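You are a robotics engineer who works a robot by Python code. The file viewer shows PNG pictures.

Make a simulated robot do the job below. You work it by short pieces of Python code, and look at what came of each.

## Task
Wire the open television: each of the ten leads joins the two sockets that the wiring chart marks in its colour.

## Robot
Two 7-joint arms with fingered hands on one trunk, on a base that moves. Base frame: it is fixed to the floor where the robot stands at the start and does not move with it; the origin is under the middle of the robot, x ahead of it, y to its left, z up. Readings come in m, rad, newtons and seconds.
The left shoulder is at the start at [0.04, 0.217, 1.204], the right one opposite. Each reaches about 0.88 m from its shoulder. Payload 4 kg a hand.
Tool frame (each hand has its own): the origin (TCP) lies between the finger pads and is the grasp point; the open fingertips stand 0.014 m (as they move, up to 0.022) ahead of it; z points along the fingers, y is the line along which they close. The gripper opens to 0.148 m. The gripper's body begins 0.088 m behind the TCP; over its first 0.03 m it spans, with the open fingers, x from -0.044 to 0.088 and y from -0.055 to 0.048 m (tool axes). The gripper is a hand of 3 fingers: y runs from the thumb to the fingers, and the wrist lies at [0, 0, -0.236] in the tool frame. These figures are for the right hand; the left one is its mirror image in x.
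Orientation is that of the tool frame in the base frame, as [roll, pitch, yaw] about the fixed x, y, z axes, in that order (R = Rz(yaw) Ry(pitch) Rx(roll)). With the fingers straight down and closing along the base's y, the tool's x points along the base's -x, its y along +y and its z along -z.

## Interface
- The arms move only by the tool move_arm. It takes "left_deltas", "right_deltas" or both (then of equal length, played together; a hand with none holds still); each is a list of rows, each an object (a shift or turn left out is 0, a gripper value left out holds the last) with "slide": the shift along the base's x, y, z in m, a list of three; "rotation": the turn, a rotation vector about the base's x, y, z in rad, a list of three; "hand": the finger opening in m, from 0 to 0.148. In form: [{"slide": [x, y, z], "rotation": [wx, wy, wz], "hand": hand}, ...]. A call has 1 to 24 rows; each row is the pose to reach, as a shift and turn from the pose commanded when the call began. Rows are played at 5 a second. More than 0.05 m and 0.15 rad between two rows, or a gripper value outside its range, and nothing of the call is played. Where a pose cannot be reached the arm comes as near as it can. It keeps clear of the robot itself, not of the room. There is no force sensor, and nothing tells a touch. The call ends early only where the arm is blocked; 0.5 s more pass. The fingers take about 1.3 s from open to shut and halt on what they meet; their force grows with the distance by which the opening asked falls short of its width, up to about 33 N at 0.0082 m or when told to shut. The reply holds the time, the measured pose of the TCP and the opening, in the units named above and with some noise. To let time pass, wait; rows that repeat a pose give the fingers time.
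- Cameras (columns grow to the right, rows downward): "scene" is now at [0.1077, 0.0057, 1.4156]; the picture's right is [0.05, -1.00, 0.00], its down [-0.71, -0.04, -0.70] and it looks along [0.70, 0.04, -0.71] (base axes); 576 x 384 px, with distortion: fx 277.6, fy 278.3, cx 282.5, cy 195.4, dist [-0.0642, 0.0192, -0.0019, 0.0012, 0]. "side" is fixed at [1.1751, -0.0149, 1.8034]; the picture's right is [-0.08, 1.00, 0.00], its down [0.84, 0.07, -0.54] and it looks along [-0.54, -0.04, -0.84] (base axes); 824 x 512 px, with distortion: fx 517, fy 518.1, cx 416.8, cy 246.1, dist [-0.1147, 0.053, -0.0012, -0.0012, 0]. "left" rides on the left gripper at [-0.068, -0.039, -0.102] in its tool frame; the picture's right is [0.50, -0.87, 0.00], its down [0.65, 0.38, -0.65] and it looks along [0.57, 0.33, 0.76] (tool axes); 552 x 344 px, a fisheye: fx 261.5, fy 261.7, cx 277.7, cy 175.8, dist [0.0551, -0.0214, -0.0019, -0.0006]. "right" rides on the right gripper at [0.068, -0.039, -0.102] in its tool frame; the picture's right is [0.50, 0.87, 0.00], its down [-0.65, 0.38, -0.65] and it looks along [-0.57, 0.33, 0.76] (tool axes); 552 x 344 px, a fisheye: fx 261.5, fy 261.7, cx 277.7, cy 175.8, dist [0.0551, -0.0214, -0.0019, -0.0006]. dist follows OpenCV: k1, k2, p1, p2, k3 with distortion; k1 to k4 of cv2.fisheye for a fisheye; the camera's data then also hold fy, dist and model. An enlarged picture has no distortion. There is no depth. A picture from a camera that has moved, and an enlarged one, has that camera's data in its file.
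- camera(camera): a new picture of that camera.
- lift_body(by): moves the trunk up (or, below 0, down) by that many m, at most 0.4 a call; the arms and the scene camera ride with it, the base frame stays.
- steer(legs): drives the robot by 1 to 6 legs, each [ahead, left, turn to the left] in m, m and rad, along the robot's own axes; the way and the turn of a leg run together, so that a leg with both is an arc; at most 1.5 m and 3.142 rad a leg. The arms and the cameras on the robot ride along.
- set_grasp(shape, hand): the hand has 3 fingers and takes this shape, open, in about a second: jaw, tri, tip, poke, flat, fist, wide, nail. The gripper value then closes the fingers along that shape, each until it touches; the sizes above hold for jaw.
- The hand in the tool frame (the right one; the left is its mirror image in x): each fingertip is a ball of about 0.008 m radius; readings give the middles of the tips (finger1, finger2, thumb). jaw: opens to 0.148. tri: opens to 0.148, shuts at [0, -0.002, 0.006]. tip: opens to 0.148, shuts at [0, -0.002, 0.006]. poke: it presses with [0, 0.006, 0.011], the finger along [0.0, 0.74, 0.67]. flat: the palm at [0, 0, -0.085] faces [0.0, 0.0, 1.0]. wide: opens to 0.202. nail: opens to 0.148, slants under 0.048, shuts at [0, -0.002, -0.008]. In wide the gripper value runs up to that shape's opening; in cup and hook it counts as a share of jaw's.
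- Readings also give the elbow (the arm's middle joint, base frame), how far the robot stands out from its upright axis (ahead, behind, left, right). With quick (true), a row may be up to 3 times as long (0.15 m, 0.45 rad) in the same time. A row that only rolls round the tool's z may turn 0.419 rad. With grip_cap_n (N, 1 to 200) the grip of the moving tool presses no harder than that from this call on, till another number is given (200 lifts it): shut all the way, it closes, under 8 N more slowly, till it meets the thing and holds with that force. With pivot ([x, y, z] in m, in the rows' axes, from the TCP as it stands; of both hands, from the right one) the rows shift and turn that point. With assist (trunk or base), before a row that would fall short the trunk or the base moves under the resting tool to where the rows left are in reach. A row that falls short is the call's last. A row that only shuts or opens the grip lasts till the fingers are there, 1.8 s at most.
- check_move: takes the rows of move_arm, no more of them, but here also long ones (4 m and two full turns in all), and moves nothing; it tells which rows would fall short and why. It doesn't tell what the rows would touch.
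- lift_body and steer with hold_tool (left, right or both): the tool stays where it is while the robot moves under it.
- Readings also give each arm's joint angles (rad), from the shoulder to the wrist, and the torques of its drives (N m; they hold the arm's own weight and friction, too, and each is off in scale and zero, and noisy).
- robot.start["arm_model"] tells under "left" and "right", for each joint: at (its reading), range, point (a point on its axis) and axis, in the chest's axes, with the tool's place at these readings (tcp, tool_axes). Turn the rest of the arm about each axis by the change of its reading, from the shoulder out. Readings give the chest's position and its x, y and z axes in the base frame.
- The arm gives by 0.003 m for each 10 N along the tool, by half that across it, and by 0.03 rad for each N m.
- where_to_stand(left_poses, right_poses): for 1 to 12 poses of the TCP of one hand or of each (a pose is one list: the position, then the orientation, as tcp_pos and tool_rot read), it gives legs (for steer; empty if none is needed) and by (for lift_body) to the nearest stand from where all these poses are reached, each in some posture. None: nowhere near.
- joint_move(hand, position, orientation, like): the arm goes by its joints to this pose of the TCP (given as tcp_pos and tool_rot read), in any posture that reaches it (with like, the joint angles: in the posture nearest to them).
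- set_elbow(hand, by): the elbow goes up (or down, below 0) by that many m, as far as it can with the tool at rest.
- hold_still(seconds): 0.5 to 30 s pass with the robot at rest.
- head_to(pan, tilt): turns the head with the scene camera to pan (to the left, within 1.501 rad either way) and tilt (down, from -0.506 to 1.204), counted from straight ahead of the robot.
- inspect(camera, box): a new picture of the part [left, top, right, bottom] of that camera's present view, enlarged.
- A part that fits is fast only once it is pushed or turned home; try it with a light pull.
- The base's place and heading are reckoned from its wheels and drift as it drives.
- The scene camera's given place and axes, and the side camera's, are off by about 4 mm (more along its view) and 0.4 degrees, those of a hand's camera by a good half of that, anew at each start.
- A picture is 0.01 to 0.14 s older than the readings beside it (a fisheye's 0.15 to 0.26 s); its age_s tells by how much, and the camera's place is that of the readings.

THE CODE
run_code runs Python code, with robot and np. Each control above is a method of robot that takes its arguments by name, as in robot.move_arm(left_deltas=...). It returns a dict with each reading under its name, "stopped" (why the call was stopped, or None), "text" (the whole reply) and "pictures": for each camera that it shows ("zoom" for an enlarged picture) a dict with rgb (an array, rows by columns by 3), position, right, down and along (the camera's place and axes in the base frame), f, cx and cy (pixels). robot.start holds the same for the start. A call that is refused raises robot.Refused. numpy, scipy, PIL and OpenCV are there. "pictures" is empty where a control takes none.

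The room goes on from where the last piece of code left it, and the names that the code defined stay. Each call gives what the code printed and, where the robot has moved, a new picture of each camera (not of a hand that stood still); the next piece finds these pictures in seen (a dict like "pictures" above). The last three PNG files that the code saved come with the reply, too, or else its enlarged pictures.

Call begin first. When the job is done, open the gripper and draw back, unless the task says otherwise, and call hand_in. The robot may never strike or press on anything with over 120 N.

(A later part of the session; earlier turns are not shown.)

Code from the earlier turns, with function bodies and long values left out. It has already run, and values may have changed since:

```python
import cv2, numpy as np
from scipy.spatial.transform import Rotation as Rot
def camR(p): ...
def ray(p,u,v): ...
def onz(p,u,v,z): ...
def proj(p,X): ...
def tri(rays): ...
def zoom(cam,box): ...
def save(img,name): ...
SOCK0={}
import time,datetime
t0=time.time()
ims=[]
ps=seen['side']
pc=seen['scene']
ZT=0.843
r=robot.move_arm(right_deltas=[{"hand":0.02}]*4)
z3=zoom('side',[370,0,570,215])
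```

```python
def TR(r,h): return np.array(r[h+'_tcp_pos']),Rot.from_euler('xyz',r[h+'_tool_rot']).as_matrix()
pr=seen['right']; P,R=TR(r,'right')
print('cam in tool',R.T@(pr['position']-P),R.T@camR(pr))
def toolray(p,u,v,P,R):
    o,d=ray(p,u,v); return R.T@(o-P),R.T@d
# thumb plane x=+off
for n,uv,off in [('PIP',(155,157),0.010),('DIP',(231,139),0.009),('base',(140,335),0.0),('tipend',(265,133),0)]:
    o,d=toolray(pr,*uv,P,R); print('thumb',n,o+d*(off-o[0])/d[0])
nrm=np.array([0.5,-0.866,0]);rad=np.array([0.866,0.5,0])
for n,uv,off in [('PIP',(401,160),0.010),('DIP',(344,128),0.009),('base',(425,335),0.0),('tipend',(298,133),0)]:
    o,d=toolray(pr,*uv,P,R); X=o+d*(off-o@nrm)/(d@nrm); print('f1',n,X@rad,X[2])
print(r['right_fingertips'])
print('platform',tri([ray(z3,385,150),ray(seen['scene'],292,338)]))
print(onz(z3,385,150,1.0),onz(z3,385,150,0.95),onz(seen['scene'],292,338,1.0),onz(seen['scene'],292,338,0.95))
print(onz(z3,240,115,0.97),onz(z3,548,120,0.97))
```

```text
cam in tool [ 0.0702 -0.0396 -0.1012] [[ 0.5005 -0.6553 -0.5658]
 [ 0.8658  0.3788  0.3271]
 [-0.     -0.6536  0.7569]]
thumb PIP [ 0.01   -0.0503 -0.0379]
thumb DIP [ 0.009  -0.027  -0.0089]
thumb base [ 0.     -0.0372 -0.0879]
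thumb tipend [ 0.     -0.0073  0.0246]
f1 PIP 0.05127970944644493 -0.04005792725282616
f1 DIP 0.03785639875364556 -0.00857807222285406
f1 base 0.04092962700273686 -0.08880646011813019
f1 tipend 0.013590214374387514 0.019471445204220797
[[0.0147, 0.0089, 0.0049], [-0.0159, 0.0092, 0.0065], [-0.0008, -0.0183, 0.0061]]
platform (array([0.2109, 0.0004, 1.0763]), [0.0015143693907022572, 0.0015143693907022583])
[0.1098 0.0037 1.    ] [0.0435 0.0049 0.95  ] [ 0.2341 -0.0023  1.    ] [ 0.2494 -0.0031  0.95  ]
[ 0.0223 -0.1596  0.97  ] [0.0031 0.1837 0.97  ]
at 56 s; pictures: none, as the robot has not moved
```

```python
ST={'r':r}
CMD={}
def upd(r):
    if 'right_tcp_pos' in r: ST['r']=r
    return r
def meas(h,n=3):
    Ps=[];Rs=[]
    for i in range(n):
        r=upd(robot.hold_still(seconds=0.5)); P,R=TR(r,h);Ps.append(P);Rs.append(R)
    return np.mean(Ps,0),Rot.from_matrix(np.array(Rs)).mean().as_matrix()
def resync(h,n=2): CMD[h]=meas(h,n)
def mkrows(P0,R0,way,step=0.04,astep=0.12):
    rows=[];Pa,Ra=P0,R0
    for w in way:
        Pb,Rb=np.array(w[0],float),w[1]
        rv=Rot.from_matrix(Rb@Ra.T).as_rotvec()
        n=max(1,int(np.ceil(max(np.linalg.norm(Pb-Pa)/step,np.linalg.norm(rv)/astep)-1e-9)))
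        for i in range(1,n+1):
            rows.append((Pa+(Pb-Pa)*i/n,Rot.from_rotvec(rv*i/n).as_matrix()@Ra))
        Pa,Ra=Pb,Rb
    return rows
def todelta(P0,R0,P,R,hand=None):
    d={"slide":[float(x) for x in P-P0],"rotation":[float(x) for x in Rot.from_matrix(R@R0.T).as_rotvec()]}
    if hand is not None: d['hand']=float(hand)
    return d
def problems(r):
    return [l for l in r['text'].split('\n') if any(s in l for s in ['out of reach','short','block','stopp','bump','back','touch'])]
def play(h,rows,hand=None,**kw):
    ok=True
    for i in range(0,len(rows),20):
        P0,R0=CMD[h]; ch=rows[i:i+20]
        r=upd(robot.move_arm(**{h+'_deltas':[todelta(P0,R0,P,R,hand) for P,R in ch]},**kw))
        CMD[h]=ch[-1]
        pb=problems(r)
        if r['stopped'] or pb:
            print('!!',h,r['stopped'],pb); resync(h); return False
    return True
def go(h,P=None,R=None,hand=None,step=0.04,astep=0.12,**kw):
    P0,R0=CMD[h]
    return play(h,mkrows(P0,R0,[(P0 if P is None else P,R0 if R is None else R)],step,astep),hand,**kw)
def grip(h,w,n=3,**kw):
    r=upd(robot.move_arm(**{h+'_deltas':[{"hand":w}]*n},**kw)); return r[h+'_width'],np.array(r[h+'_fingertips'])
def check(h,way):
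    P0,R0=CMD[h]
    return robot.check_move(**{h+'_deltas':[todelta(P0,R0,np.array(P),R) for P,R in way]})['text']
RD=np.diag([-1.,1,-1])
def Rz(a): return Rot.from_euler('z',a).as_matrix()
def Rx(a): return Rot.from_euler('x',a).as_matrix()
def Ry(a): return Rot.from_euler('y',a).as_matrix()
L=[]
for i in range(8):
    r=upd(robot.hold_still(seconds=0.5)); p=robot.camera(camera='right')['pictures']['right']
    L.append(np.r_[r['right_tcp_pos'],r['right_tool_rot'],p['position'],r['chest position']])
print(np.array(L))
resync('right');resync('left')
print(check('right',[([0.55,-0.02,0.98],RD)]))
```

```text
[[ 0.4022 -0.2523  1.1716 -3.141  -0.002   3.141   0.3322 -0.2918  1.273   0.0048 -0.      1.2023]
 [ 0.4022 -0.2523  1.1716 -3.141  -0.002   3.141   0.3322 -0.2918  1.273   0.0048 -0.      1.2023]
 [ 0.4022 -0.2523  1.1716 -3.141  -0.002   3.141   0.3321 -0.2918  1.273   0.0048 -0.      1.2023]
 [ 0.4022 -0.2523  1.1716 -3.141  -0.002   3.141   0.3321 -0.2918  1.273   0.0048 -0.      1.2023]
 [ 0.4022 -0.2523  1.1716 -3.141  -0.002   3.141   0.3321 -0.2918  1.273   0.0048 -0.      1.2023]
 [ 0.4021 -0.2523  1.1716 -3.141  -0.002   3.141   0.3321 -0.2918  1.273   0.0048 -0.      1.2023]
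 [ 0.4022 -0.2523  1.1716 -3.141  -0.002   3.141   0.3321 -0.2918  1.273   0.0048 -0.      1.2023]
 [ 0.4022 -0.2523  1.1716 -3.141  -0.002   3.141   0.3321 -0.2918  1.273   0.0048 -0.      1.2023]]
every row is in reach
right fingertips at the last pose, as now bent (base frame): [[0.533, -0.012, 0.974], [0.563, -0.012, 0.973], [0.548, -0.039, 0.973]]
at 62 s; pictures: scene, side
```

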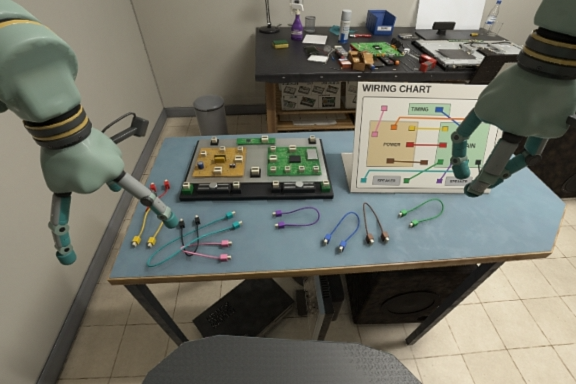

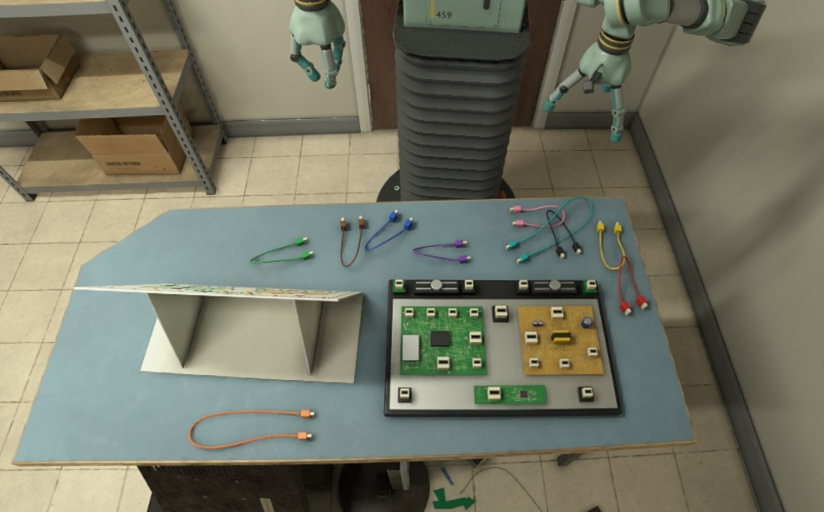

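```python
go('right',[0.52,-0.03,1.05],RD,hand=0.1)
go('right',[0.56,0.0,0.93],RD,hand=0.1)
r=upd(robot.hold_still(seconds=0.5)); print(TR(r,'right'),CMD['right'])
def look(cam,X,half=46):
    p=robot.camera(camera=cam)['pictures'][cam]
    u,v=proj(p,X); H,W=p['rgb'].shape[:2]
    hw=half; hh=half if cam in('left','right') else half*H/W
    u=min(max(u,hw),W-hw); v=min(max(v,hh),H-hh)
    return zoom(cam,[u-hw,v-hh,u+hw,v+hh])
pp=onz(seen['side'],461,251,0.85);print(pp)
za=look('right',pp,46); zb=look('right',SOCK0['purple2'],46)
print({k:v for k,v in za.items() if k!='rgb'})
```

```text
(array([0.5594, 0.0006, 0.9288]), array([[-1.    ,  0.0006, -0.001 ],
       [ 0.0006,  1.    , -0.0026],
       [ 0.001 , -0.0026, -1.    ]])) (array([0.56, 0.  , 0.93]), array([[-1.,  0., -0.],
       [-0.,  1.,  0.],
       [-0., -0., -1.]]))
[0.5663 0.0321 0.85  ]
{'position': array([ 0.4911, -0.0387,  1.0308]), 'right': array([-0.4999,  0.866 , -0.0008]), 'down': array([0.6562, 0.3794, 0.6523]), 'along': array([ 0.5652,  0.3256, -0.758 ]), 'f': 1461.4, 'cx': 93.7, 'cy': 589.9, 'age_s': 0.193}
at 66 s; pictures: scene, right, side, 084_zoom.png, 086_zoom.png
```

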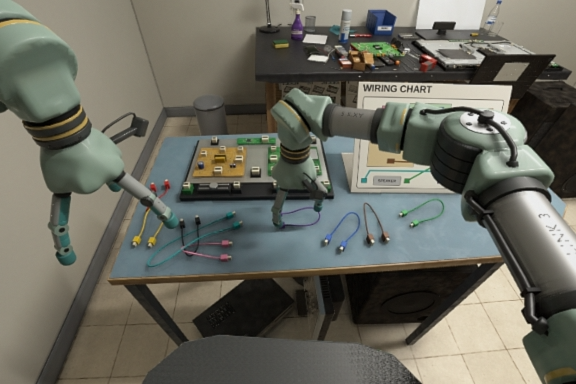

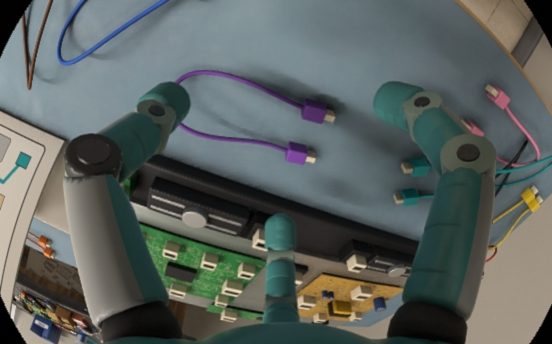

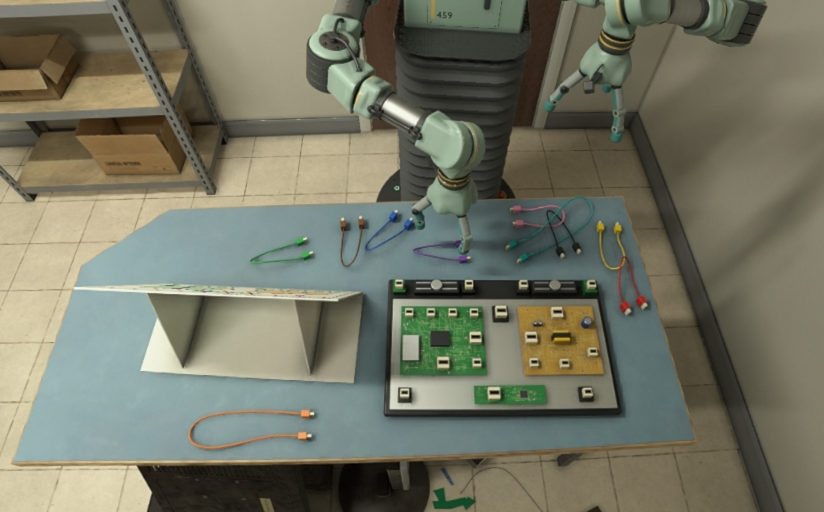

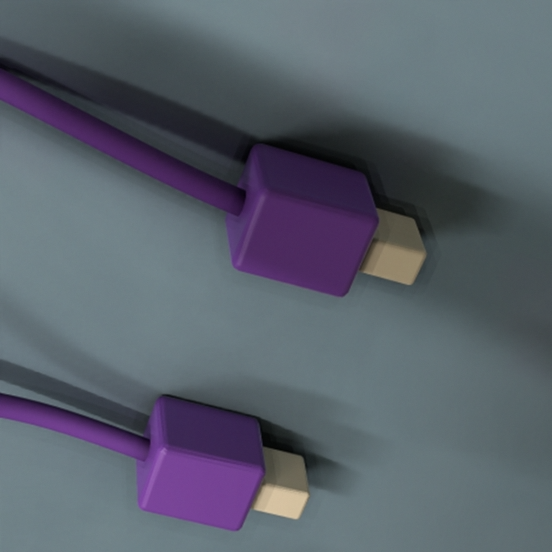

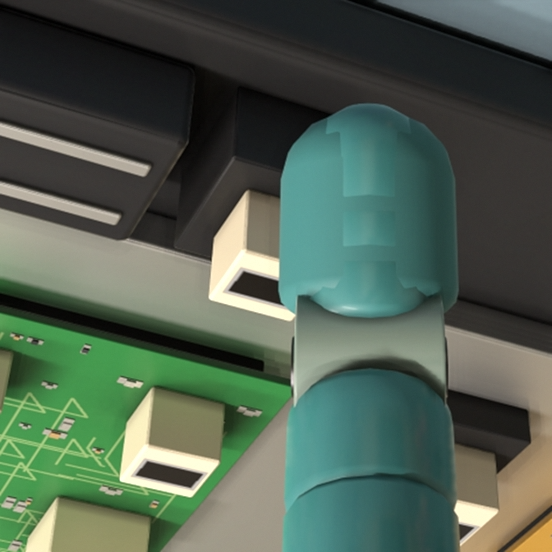

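```python
VA=[za]
go('right',[0.57,0.02,0.92],Rz(0.9)@RD,hand=0.12)
upd(robot.hold_still(seconds=0.5))
VA.append(look('right',pp,50))
go('right',[0.56,0.03,0.92],Rz(-1.0)@RD,hand=0.12)
upd(robot.hold_still(seconds=0.5))
VA.append(look('right',pp,50))
print(ST['r']['right_joint angles'])
```

```text
[1.398, 0.054, -1.438, 1.175, -2.429, 1.976, 3.026]
at 74 s; pictures: scene, right, side, 091_zoom.png, 095_zoom.png
```

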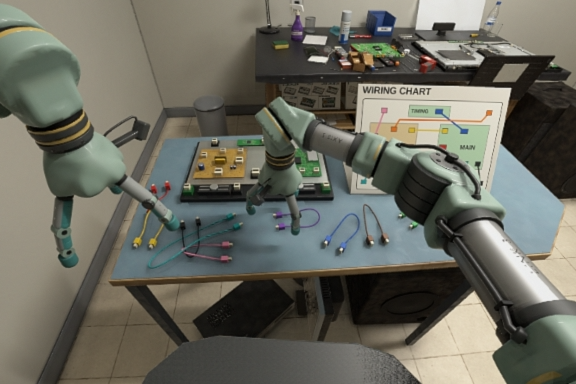

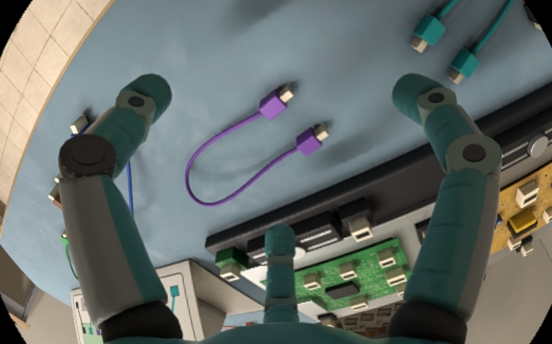

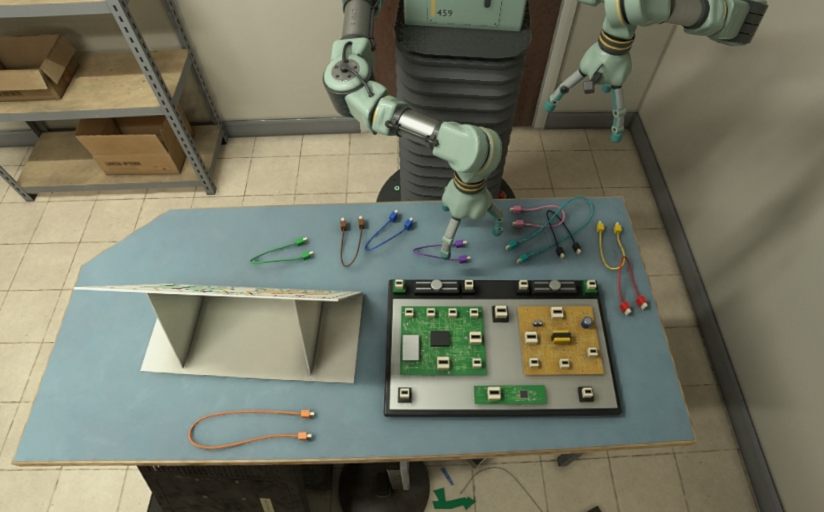

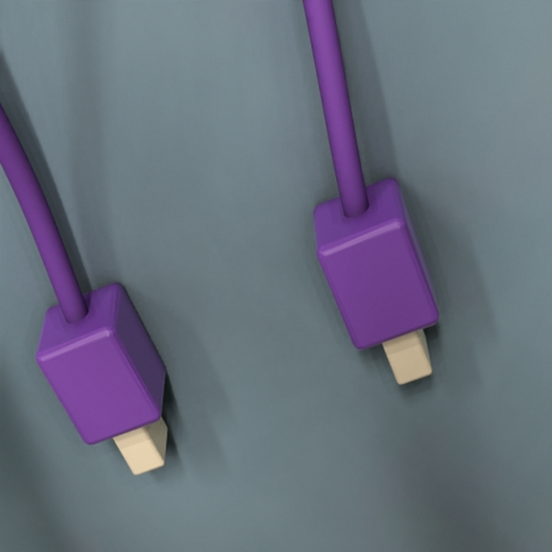

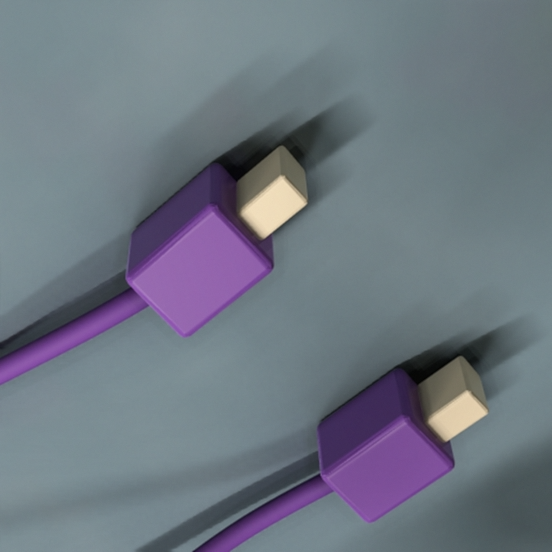

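```python
from scipy.optimize import least_squares
# plug frame: x=t, y=w, z=n ; body z in[-Lb,0], nose z in [0,Ln]
def corner(D,part,st,sw,sn):
    bt,bw,Lb,nt,nw,Ln=D
    return np.array([st*bt/2,sw*bw/2,0 if sn>0 else -Lb]) if part=='b' else np.array([st*nt/2,sw*nw/2,Ln if sn>0 else 0])
# n=+Y, w=+Z, t = w x n = Z x Y = -X  => near = +t
obs=[(0,'b',1,1,-1,268,197),(0,'b',1,1,1,379,220),(0,'b',-1,1,1,347,298),(0,'b',-1,1,-1,232,268),(0,'b',1,-1,-1,255,141),(0,'b',1,-1,1,369,176),
(0,'n',1,1,-1,376,237),(0,'n',1,1,1,426,251),(0,'n',-1,1,1,412,285),(0,'n',1,-1,1,415,215),
(2,'b',1,1,1,215,203),(2,'b',-1,1,1,275,268),(2,'b',-1,1,-1,186,339),(2,'b',1,1,-1,123,277),(2,'b',1,-1,1,220,161),(2,'b',1,-1,-1,131,230),
(2,'n',1,1,1,282,176),(2,'n',-1,1,1,308,203),(2,'n',-1,1,-1,264,240),(2,'n',1,1,-1,238,211),(2,'n',1,-1,1,284,144),(2,'n',-1,-1,1,304,168),
(1,'b',1,1,-1,403,222),(1,'b',-1,1,-1,317,254),(1,'b',-1,1,1,358,352),(1,'b',1,1,1,440,321),(1,'b',1,-1,-1,398,177),(1,'b',-1,-1,-1,312,208),(1,'n',1,1,1,433,374),(1,'n',-1,1,1,398,385)]
R0=np.array([[-1,0,0],[0,0,1],[0,1,0]]).T.astype(float)
def res(x):
    D=x[:6];P=x[6:9];R=Rot.from_rotvec(x[9:12]).as_matrix()@R0; off=x[12:].reshape(3,3)
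    o=[]
    for v,part,a,b,c,u,w in obs:
        o+=list(proj(VA[v],P+R@corner(D,part,a,b,c)+off[v])-[u,w])
    return np.r_[o,off.ravel()/0.0007]
s=least_squares(res,np.r_[0.012,0.015,0.016,0.005,0.01,0.008,0.55,0.035,0.85,0,0,0,np.zeros(9)],x_scale=0.001)
print(s.x[:6]*1000,s.x[6:12],s.x[12:]*1000,np.std(s.fun))
```

```text
[11.3317 13.4107 15.4512  4.8764  9.8246  7.7486] [0.5509 0.0353 0.8568 0.0035 0.0076 0.2449] [ 0.2832  0.1977 -0.2742 -0.7383 -0.6202 -0.2566  0.4552  0.4225  0.5308] 2.069292784861204
at 74 s; pictures: none, as the robot has not moved
```

```python
AM=robot.start['arm_model']
def rodr(a,t):
    K=np.array([[0,-a[2],a[1]],[a[2],0,-a[0]],[-a[1],a[0],0]]);return np.eye(3)+np.sin(t)*K+(1-np.cos(t))*K@K
MOD={h:dict(at=np.array(AM[h]['at']),rng=np.array(AM[h]['range']),pt=np.array(AM[h]['point']),ax=np.array([np.array(a)/np.linalg.norm(a) for a in AM[h]['axis']]),tcp=np.array(AM[h]['tcp']),R=np.array(AM[h]['tool_axes']).T) for h in AM}
def fk(h,q):
    m=MOD[h];R=np.eye(3);t=np.zeros(3);pts=[];axs=[]
    for i in range(7):
        pts.append(R@m['pt'][i]+t);axs.append(R@m['ax'][i])
        Ri=rodr(m['ax'][i],q[i]-m['at'][i]); t=t+R@(m['pt'][i]-Ri@m['pt'][i]); R=R@Ri
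    return R@m['tcp']+t,R@m['R'],np.array(pts),np.array(axs)
def chest(r=None):
    r=r or ST['r']; return np.array(r['chest position']),np.array(r['chest axes']).T
def logR(R):
    return cv2.Rodrigues(R)[0].ravel()
def ik(h,P,R,q0,C=None,it=60,margin=0.03):
    Cp,CR=C or chest(); Pl=CR.T@(np.array(P)-Cp); Rl=CR.T@R
    q=np.array(q0,float);lo=MOD[h]['rng'][:,0]+margin;hi=MOD[h]['rng'][:,1]-margin
    for k in range(it):
        p,Rr,pts,axs=fk(h,q)
        e=np.r_[Pl-p,0.25*logR(Rl@Rr.T)]
        if np.linalg.norm(e)<3e-4: return q,True
        J=np.vstack([np.cross(axs,p-pts).T,0.25*axs.T])
        free=np.ones(7,bool)
        for _ in range(3):
            Jf=J*free; dq=Jf.T@np.linalg.solve(Jf@Jf.T+4e-4*np.eye(6),e)
            bad=((q<=lo)&(dq<0))|((q>=hi)&(dq>0))
            if not bad.any():break
            free&=~bad
        dq*=min(1,0.4/(np.abs(dq).max()+1e-12))
        q=np.clip(q+dq,lo,hi)
    return q,False
r=ST['r']
for h in ['left','right']:
    p,Rr,pts,axs=fk(h,r[h+'_joint angles']);Cp,CR=chest()
    print(Cp+CR@p,r[h+'_tcp_pos'],logR((CR@Rr).T@TR(r,h)[1]),Cp+CR@pts[3],r[h+'_elbow'])
    print(np.linalg.norm(pts[3]-pts[1]),np.linalg.norm(pts[5]-pts[3]),np.linalg.norm(p-pts[5]))
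def YAW(a): return Rz(a)@RD
for nm in ['orange2','pink2','black2','teal2']:
  for h in ['right','left']:
    X=SOCK0[nm]+[0,0,0.015]
    print(nm,h,robot.where_to_stand(**{h+'_poses':[list(map(float,X))+[np.pi,0,np.pi/2]]})['text'])
```

```text
[0.3585 0.2679 1.0976] [0.3632, 0.2701, 1.0955] [-0.0017  0.0014  0.0016] [0.2503 0.5135 1.2546] [0.2504, 0.5114, 1.2577]
0.36651293841891847 0.2793326452773576 0.2357076581245815
[0.5526 0.0283 0.9218] [0.5573, 0.0301, 0.9182] [ 0.0031  0.001  -0.0002] [ 0.4012 -0.2062  1.1512] [0.4015, -0.21, 1.1516]
0.36644048747821706 0.2793339733989378 0.23570562279566812
orange2 right legs: [[0.15, 0.0, 0.0], [0.0, 0.0, 1.047]]
by: 0.0
orange2 left legs: [[0.225, -0.3, 0.0], [0.0, 0.0, -0.524]]
by: -0.1
pink2 right legs: [[0.15, 0.075, 0.0], [0.0, 0.0, 1.571]]
by: 0.0
pink2 left legs: [[0.15, 0.075, 0.0], [0.0, 0.0, -1.047]]
by: 0.0
black2 right legs: [[0.15, 0.0, 0.0]]
by: 0.0
black2 left legs: [[0.15, -0.225, 0.0]]
by: 0.0
teal2 right legs: [[0.075, 0.225, 0.0], [0.0, 0.0, 0.524]]
by: 0.0
teal2 left legs: [[0.15, 0.0, 0.0]]
by: 0.0
at 74 s; pictures: scene, side
```

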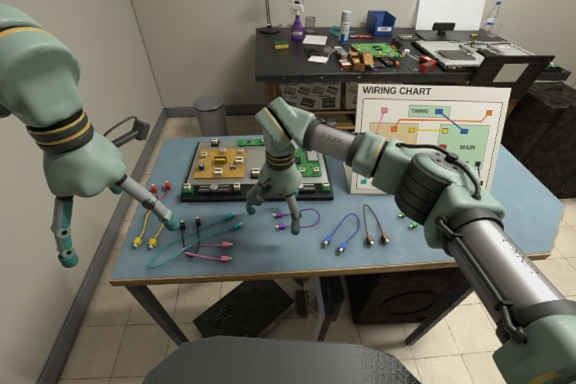

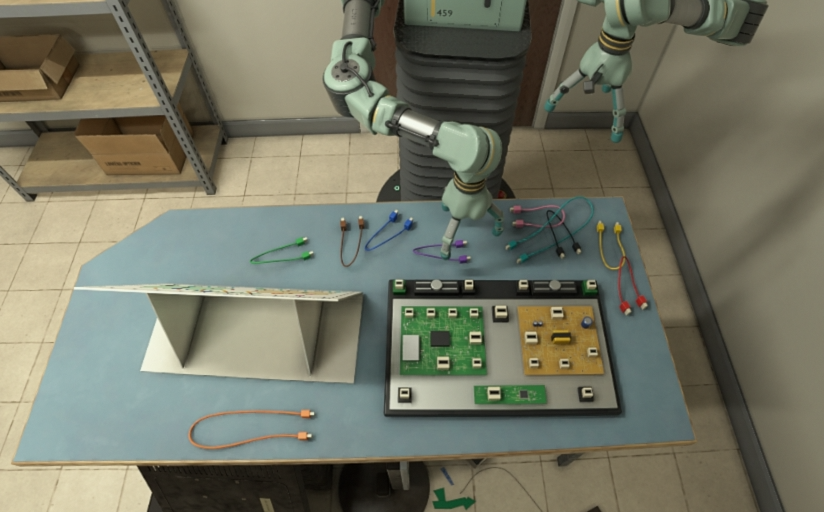

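```python
ps=seen['side'];pc=seen['scene']
print('wall',onz(pc,85,330,0),onz(pc,150,165,0),onz(ps,700,300,0),onz(ps,640,150,0),onz(ps,740,450,0))
go('right',[0.50,-0.05,1.06],Rz(0.6)@RD,hand=0.12)
r=upd(robot.steer(legs=[[0.14,0.01,0.0],[0,0,0.09]]))
print(r['text'])
resync('right');resync('left')
z3=zoom('side',[370,20,570,235])
```

```text
wall [0.5056 1.0158 0.    ] [1.7875 1.1753 0.    ] [0.1788 1.046  0.    ] [-0.6251  0.9246  0.    ] [0.7587 1.0727 0.    ]
clock: 80.1
left_tcp_pos: [0.4794, 0.3103, 1.0953]
left_tool_rot: [-3.14, -0.001, -3.052]
left_width: 0.1479
left_shape: jaw
left_fingertips: [[-0.071, 0.041, 0.0065], [0.0706, 0.0406, 0.0055], [-0.0002, -0.0816, 0.0065]]
left_joint angles: [1.745, 1.025, -1.321, 2.232, -2.087, 2.297, -1.15]
left_joint torques: [12.3, -3.5, 6.37, -1.55, -0.03, -0.06, 0.14]
left_elbow: [0.3468, 0.5409, 1.2552]
right_tcp_pos: [0.639, 0.0023, 1.0598]
right_tool_rot: [-3.14, -0.003, -2.452]
right_width: 0.1193
right_shape: jaw
right_fingertips: [[0.059, 0.0344, 0.0062], [-0.0589, 0.0336, 0.0053], [-0.0002, -0.0679, 0.0054]]
right_joint angles: [1.765, 0.342, -1.574, 1.637, -2.042, 1.983, 1.616]
right_joint torques: [18.6, 0.16, 6.23, 0.09, -0.04, -0.06, 0.15]
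right_elbow: [0.5506, -0.2678, 1.28]
trunk travel left (down, up): [-0.381, 0.125]
robot x, y, heading: [0.1409, 0.009, 0.091]
stands out: [0.556, 0.276, 0.583, 0.369]
chest position: [0.146, 0.0108, 1.2095]
chest axes: [[0.9961, 0.0884, -0.0045], [-0.0884, 0.9961, -0.0009], [0.0044, 0.0013, 1.0]]
head pan, tilt: [0.052, 0.791]
at 82 s; pictures: scene, right, left, side, 112_zoom.png
```

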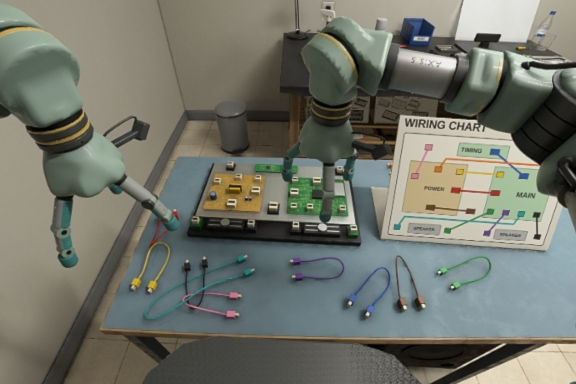

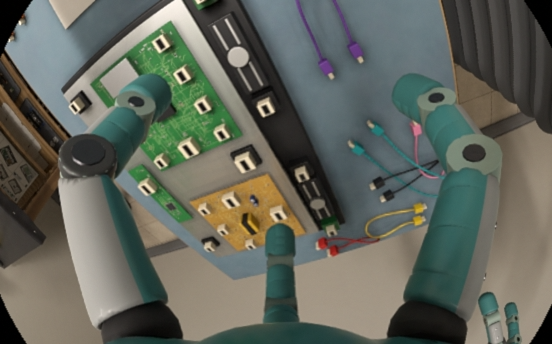

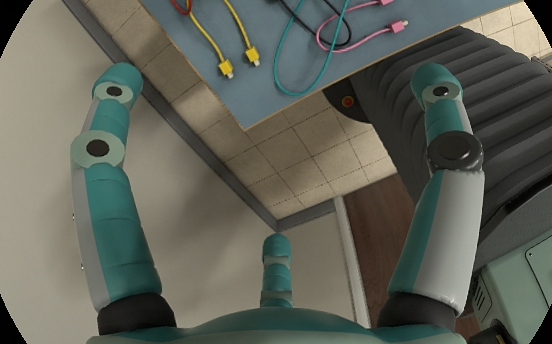

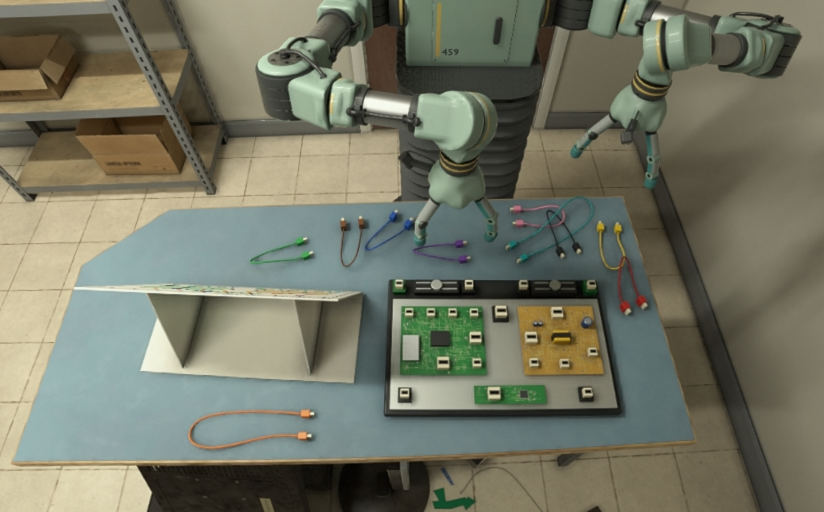

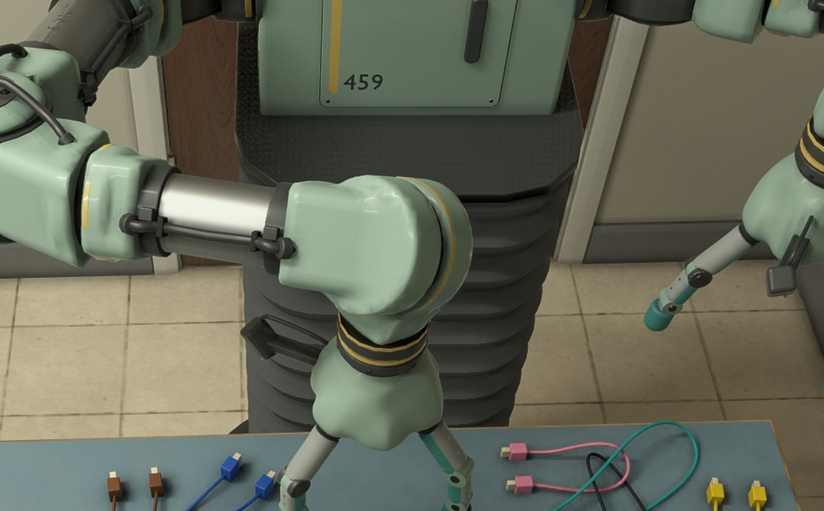

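```python
go('right',[0.70,0.06,0.98],Rz(0.6)@RD,hand=0.148)
upd(robot.hold_still(seconds=0.5))
p=robot.camera(camera='right')['pictures']['right']
for k in SOCK0: print(k,proj(p,SOCK0[k]+[0,0,0.004]))
za=look('right',SOCK0['purple2']+[0,0,0.004],30); zb=look('right',SOCK0['brown2']+[0,0,0.004],30)
print(za['f'],zb['f'])
```

```text
black2 [ 204.0673 -104.2459]
purple2 [312.1452  63.7253]
green2 [362.3383 168.0445]
teal2 [391.7038 241.2267]
black1 [144.136  -25.0245]
teal1 [178.4116  19.7591]
purple1 [212.5911  66.0542]
green1 [244.4842 110.5384]
brown2 [280.1466 157.115 ]
brown1 [326.0799 225.8405]
red2 [194.5975 140.0615]
red1 [260.3074 211.7843]
blue1 [111.3937 114.5236]
yellow2 [157.6585 162.4308]
yellow1 [223.82   225.2279]
orange1 [250.5487 249.7712]
pink1 [286.4448 265.4244]
orange2 [38.2294 93.9746]
blue2 [142.2984 200.8658]
pink2 [232.8275 270.8162]
1953.6 2059.2
at 84 s; pictures: scene, right, side, 118_zoom.png, 120_zoom.png
```

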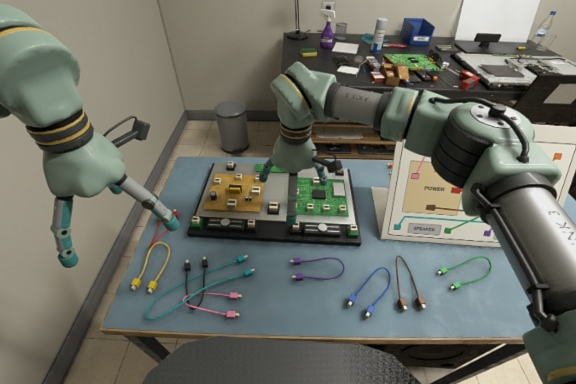

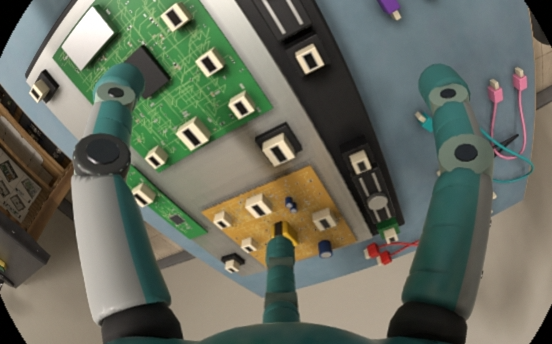

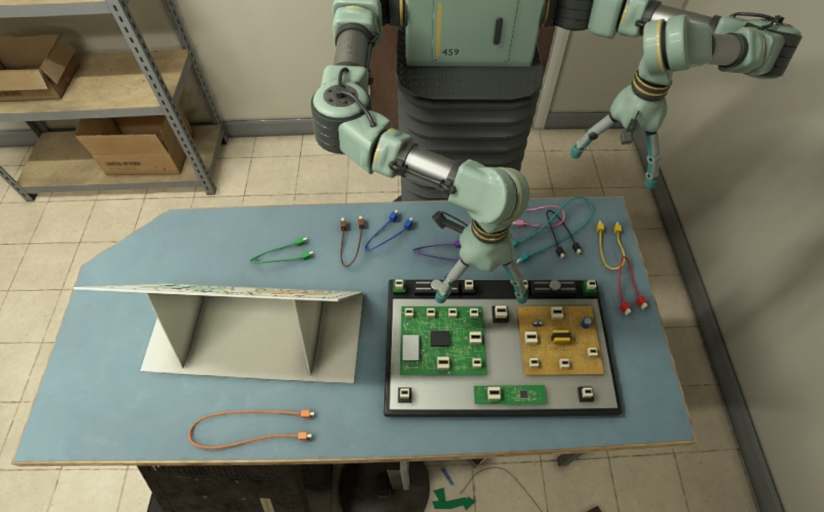

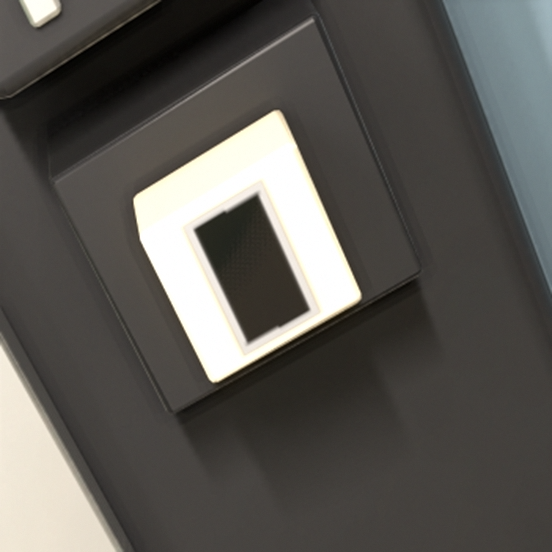

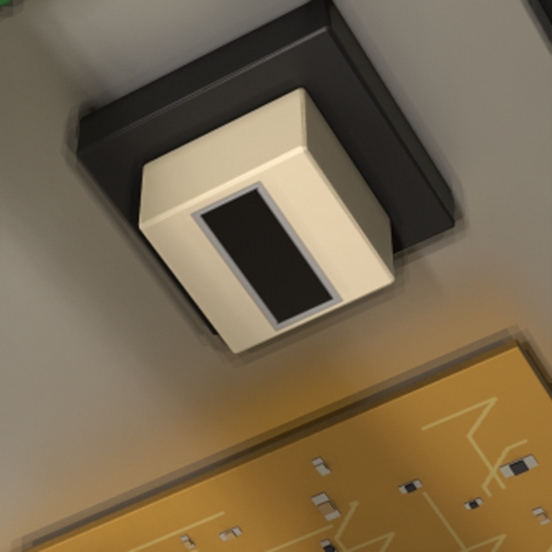

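```python
CAMT={'right':np.array([0.068,-0.039,-0.102]),'left':np.array([-0.068,-0.039,-0.102])}
X=SOCK0['purple2']+[0,0,0.004]
R=Rz(0.6)@RD
# tilt so that the camera looks more steeply
cdir=R@np.array([0.866,-0.5,0]); ax=np.cross(cdir,[0,0,1])
Rt=Rot.from_rotvec(ax*0.3).as_matrix()@R
P=X+[0,0,0.045]
print(Rt[:,2],P+Rt@CAMT['right'])
go('right',P+[0,0,0.04],Rt,hand=0.1)
go('right',P,Rt,hand=0.1)
upd(robot.hold_still(seconds=0.5))
za=look('right',X,30)
zb=look('right',SOCK0['green1']+[0,0,0.004],30)
```

```text
[-0.1278 -0.2665 -0.9553] [0.6488 0.0098 1.0611]
at 86 s; pictures: scene, right, side, 126_zoom.png, 128_zoom.png
```

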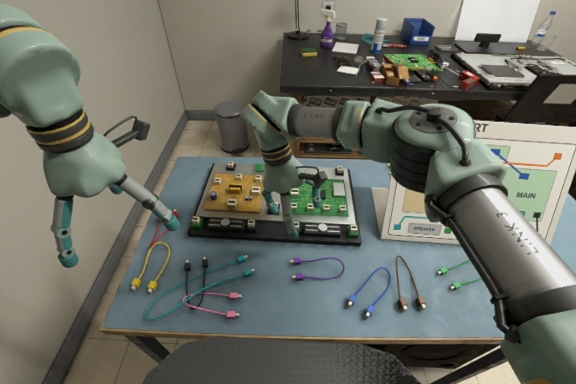

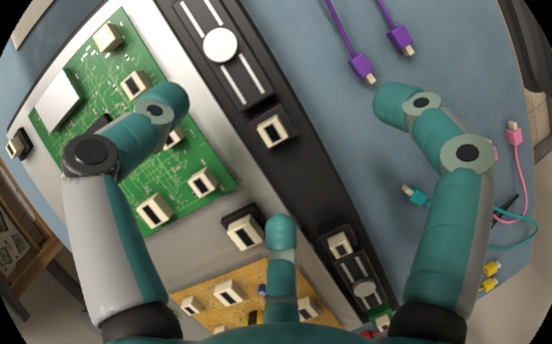

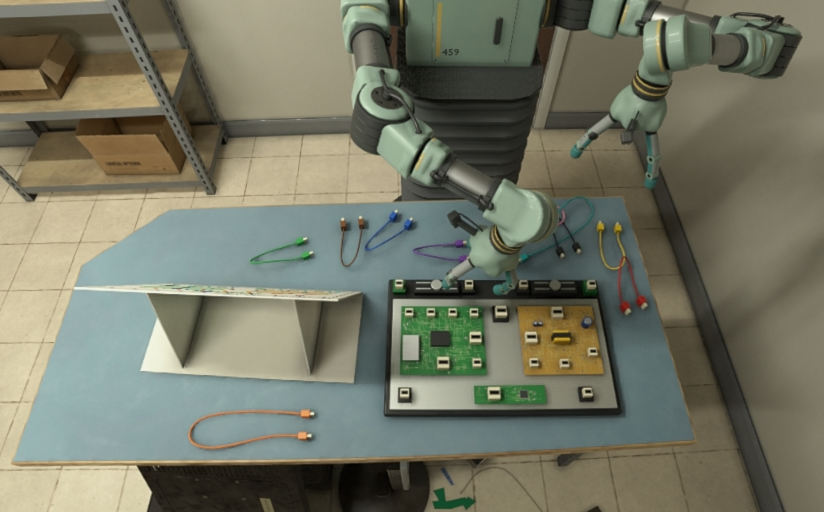

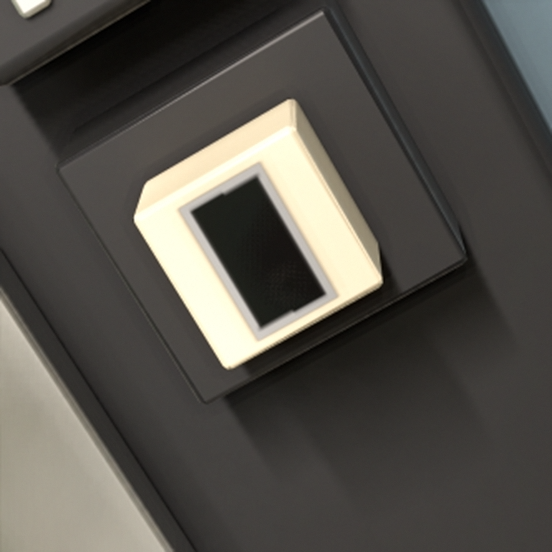

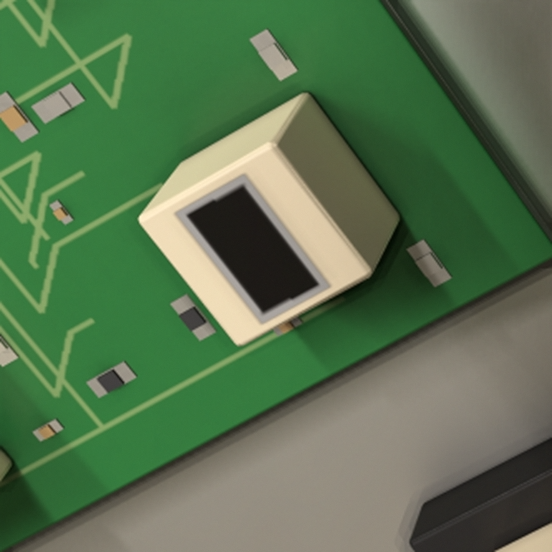

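```python
BIG={k:(k[:-1] in('brown','red','blue')) for k in SOCK0}
TVYAW=0.075
def rectify(p,X,yaw,half=0.016,res=0.0001):
    n=int(2*half/res)+1; g=(np.arange(n)-n//2)*res
    A,B=np.meshgrid(g,g)  # A: along tv x (cols), B: along tv y (rows)
    ex=np.array([np.cos(yaw),np.sin(yaw),0]);ey=np.array([-np.sin(yaw),np.cos(yaw),0])
    W=X+A[...,None]*ex+B[...,None]*ey
    uv=proj(p,W.reshape(-1,3)).reshape(n,n,2).astype(np.float32)
    im=cv2.remap(p['rgb'],uv[...,0],uv[...,1],cv2.INTER_LINEAR,borderValue=(0,255,0))
    return im,g,ex,ey
def det_slot(p,X,big,yaw=None,tol=0.009):
    yaw=TVYAW if yaw is None else yaw
    im,g,ex,ey=rectify(p,X,yaw,0.02)
    gr=cv2.GaussianBlur(im.astype(np.float32).max(2),(0,0),0.8)
    best=None
    m=(gr<85).astype(np.uint8)
    n,lab,st,cen=cv2.connectedComponentsWithStats(m)
    for i in range(1,n):
        a=st[i,4]*0.01
        ea=(105 if big else 58)
        if not 0.65*ea<a<1.4*ea: continue
        pts=np.argwhere(lab==i)[:,::-1].astype(np.float32)
        (cx,cy),(w,h),ang=cv2.minAreaRect(pts)
        if st[i,4]<0.88*(w+1)*(h+1): continue
        c=cen[i]; d=np.hypot(*(c-len(g)//2))*1e-4
        if d>tol: continue
        ring=cv2.dilate((lab==i).astype(np.uint8),np.ones((25,25),np.uint8))-cv2.dilate((lab==i).astype(np.uint8),np.ones((7,7),np.uint8))
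        rp=im[ring>0].astype(float)
        if np.mean(rp[:,0]<rp[:,1]-12)>0.01 or np.mean(rp.max(1)<95)>0.02: continue
        cov=np.cov(pts.T); ev,evec=np.linalg.eigh(cov); dims=np.sqrt(12*ev)*0.1
        v=evec[:,1]*np.sign(evec[1,1]); da=np.arctan2(-v[0],v[1])
        W=X+(c[0]-len(g)//2)*1e-4*ex+(c[1]-len(g)//2)*1e-4*ey
        if best is None or d<best['d']: best=dict(d=d,W=W,uv=proj(p,W),dims=dims,yaw=yaw+da)
    return best
SOCK={k:v+[0,0,0.004] for k,v in SOCK0.items()}
def nopic(p): return {k:v for k,v in p.items() if k!='rgb'}
def survey(h,names=None,maxd=0.36,corr=None):
    r=upd(robot.hold_still(seconds=0.5)); P,R=TR(r,h)
    p=robot.camera(camera=h)['pictures'][h]; out=[]
    for k in names or SOCK:
        d=SOCK[k]-p['position']; dist=np.linalg.norm(d)
        if dist>maxd or -d[2]/dist<0.45: continue
        u,v=proj(p,SOCK[k])
        if not(60<u<492 and 30<v<290): continue
        z=zoom(h,[u-30,v-30,u+30,v+30]); b=det_slot(z,SOCK[k],BIG[k])
        if b: out.append(dict(k=k,cam=nopic(z),**b))
    return dict(h=h,P=P,R=R,obs=out,q=r[h+'_joint angles'])
t0=time.time()
SV=[survey('right')]
for o in SV[0]['obs']: print(o['k'],(o['W']-SOCK[o['k']])*1000,o['dims'],o['yaw'])
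print(time.time()-t0)
```

```text
purple2 [ 0.4402 -2.9168  0.    ] [ 5.9223 11.0644] 0.0979633400483982
green2 [-0.0184 -2.797   0.    ] [ 5.9491 11.075 ] 0.1009879198020357
teal1 [ 2.2043 -3.7736  0.    ] [ 5.8661 11.0002] 0.10122705196649606
green1 [ 1.392  -3.4508  0.    ] [ 5.9647 11.1315] 0.09735031536247457
brown2 [-0.503  -3.9406  0.    ] [ 6.939  17.0986] 0.07936477944293902
red2 [ 0.5601 -3.8875  0.    ] [ 6.842  17.1005] 0.07987020681357575
11.858072996139526
at 87 s; pictures: scene, side, 140_zoom.png, 141_zoom.png, 142_zoom.png
```

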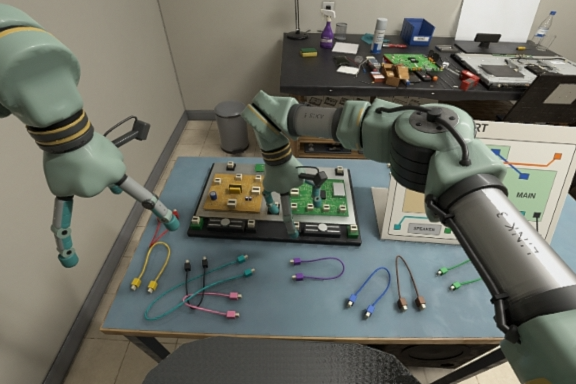

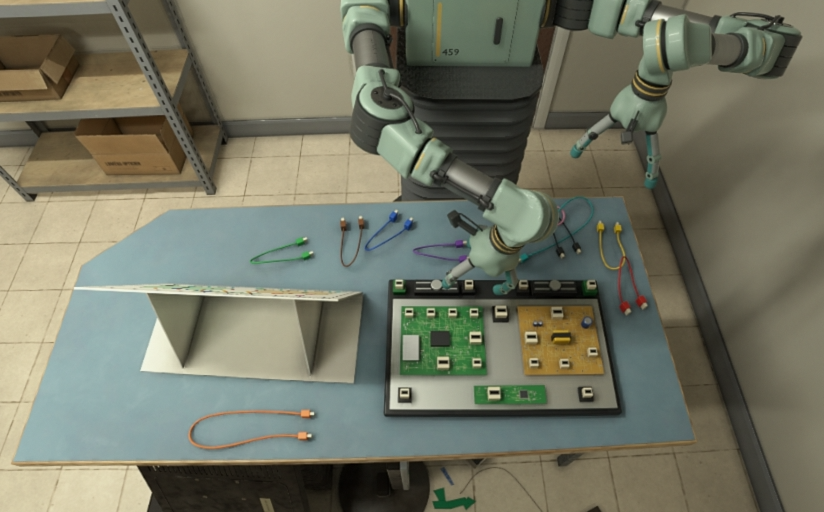

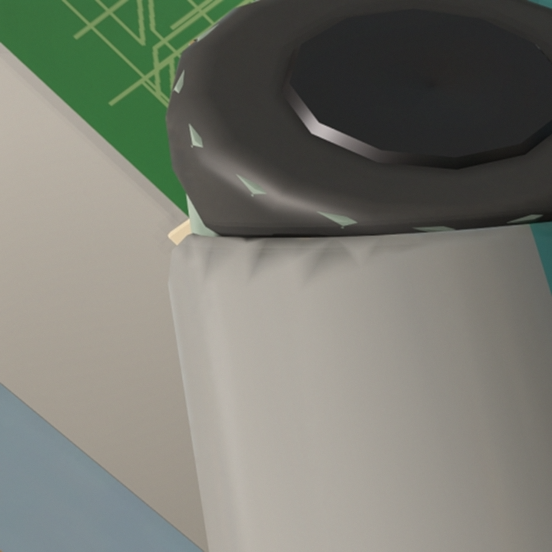

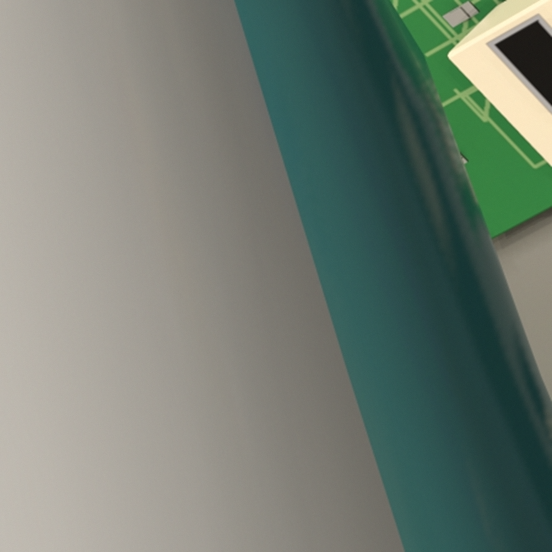

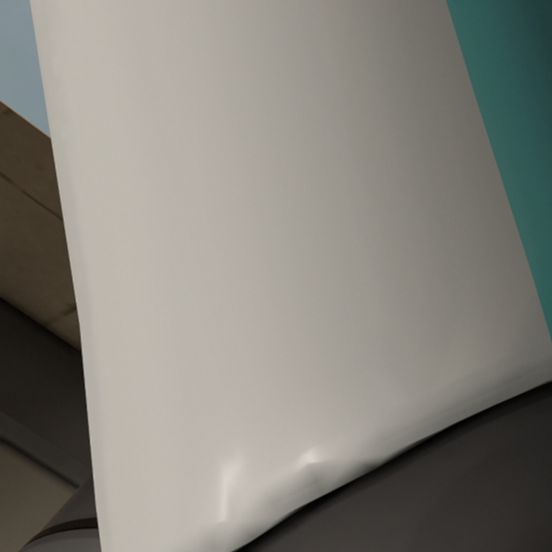

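```python
for k in SOCK: SOCK[k]=SOCK[k]+[0.0007,-0.0035,0]
TVYAW=0.08
def tilt(R,dirxy,a):
    d=np.array([dirxy[0],dirxy[1],0.]);d/=np.linalg.norm(d)
    return Rot.from_rotvec(np.cross([0,0,-1],d)*a).as_matrix()@R
poses=[([0.72,0.0,0.98],YAW(0.0)),([0.76,0.02,0.97],YAW(0.8)),([0.74,0.0,0.98],YAW(2.0)),([0.72,-0.02,0.98],YAW(3.0)),([0.72,0.12,0.98],YAW(2.2)),([0.70,0.18,0.98],YAW(1.0)),
       ([0.76,0.16,0.98],tilt(YAW(0.2),(1,0.6),0.3)),([0.82,0.05,0.98],tilt(YAW(0.2),(1,0.2),0.3))]
print(check('right',poses))
```

```text
every row is in reach
right fingertips at the last pose, as now bent (base frame): [[0.769, 0.069, 0.958], [0.863, 0.088, 0.988], [0.833, -0.006, 0.973]]
at 87 s; pictures: scene, side
```

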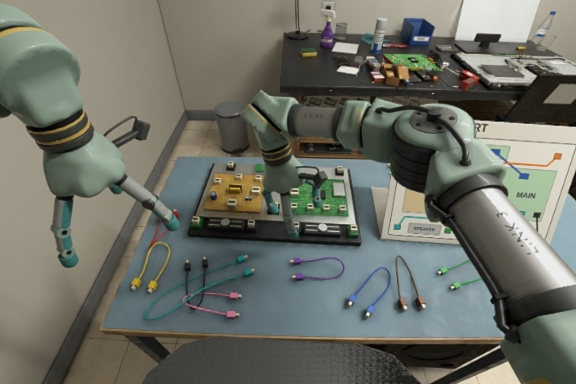

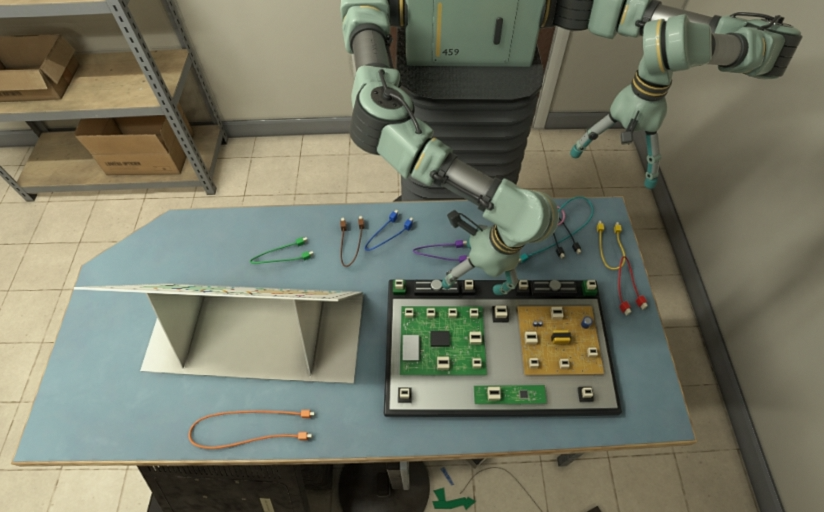

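```python
def blank(): save(np.zeros((8,8,3)),'blank.png')
t0=time.time()
go('right',CMD['right'][0]+[0,0,0.04],hand=0.148)
for P,R in poses:
    if not go('right',P,R,hand=0.148): break
    SV.append(survey('right')); print([o['k'] for o in SV[-1]['obs']])
print(time.time()-t0); blank()
```

```text
['purple2', 'black1', 'teal1', 'purple1', 'green1', 'brown2', 'red2', 'red1', 'blue1', 'yellow2', 'yellow1', 'orange2']
['purple2', 'green2', 'purple1', 'green1', 'brown2', 'brown1', 'red2', 'red1', 'blue1', 'yellow2', 'yellow1', 'orange2', 'blue2']
['purple2', 'green2', 'black1', 'teal1', 'purple1', 'green1', 'brown2', 'red2', 'yellow2', 'orange1', 'blue2']
['black2', 'purple2', 'green2', 'teal1', 'purple1', 'green1', 'brown2']
['purple2', 'green2', 'teal2', 'green1', 'brown2', 'brown1', 'red1', 'orange1', 'pink1']
['green2', 'teal2', 'brown1', 'red1', 'orange1', 'pink1']
['teal2', 'brown1', 'red1', 'blue1', 'yellow1', 'orange1', 'pink1', 'blue2', 'pink2']
['brown2', 'red2', 'blue1', 'yellow2', 'yellow1', 'orange1', 'orange2', 'blue2', 'pink2']
103.96975517272949
at 110 s; pictures: scene, right, side, blank.png
```

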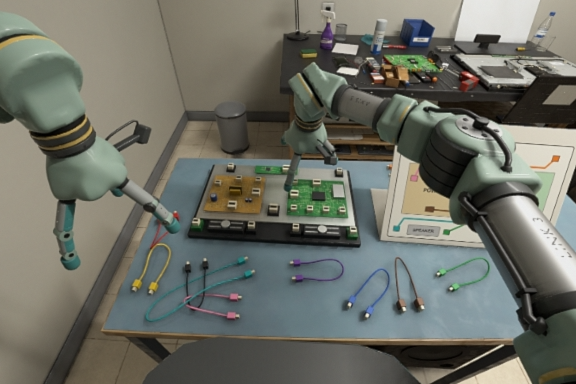

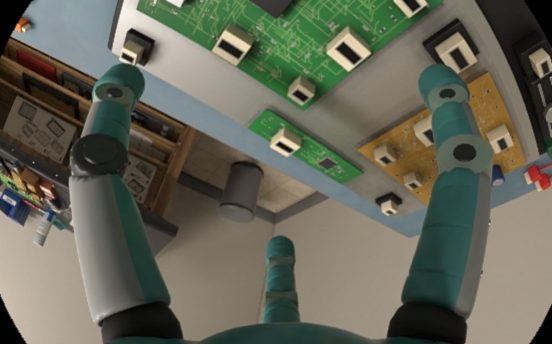

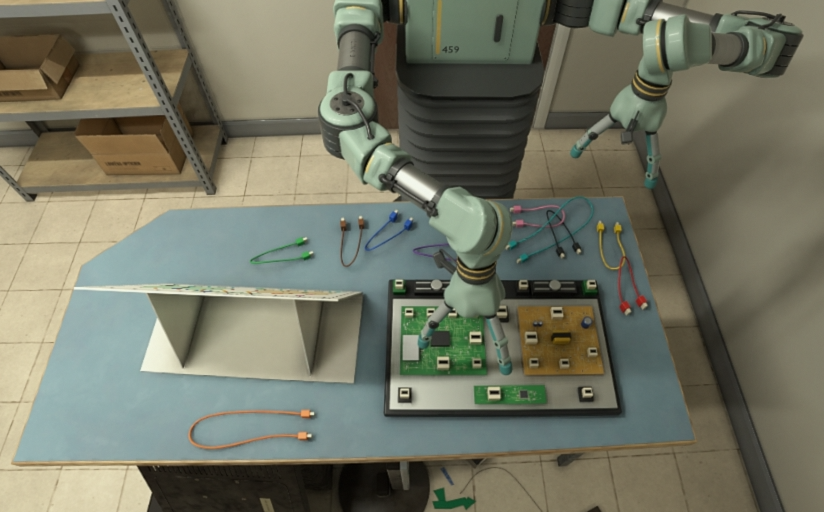

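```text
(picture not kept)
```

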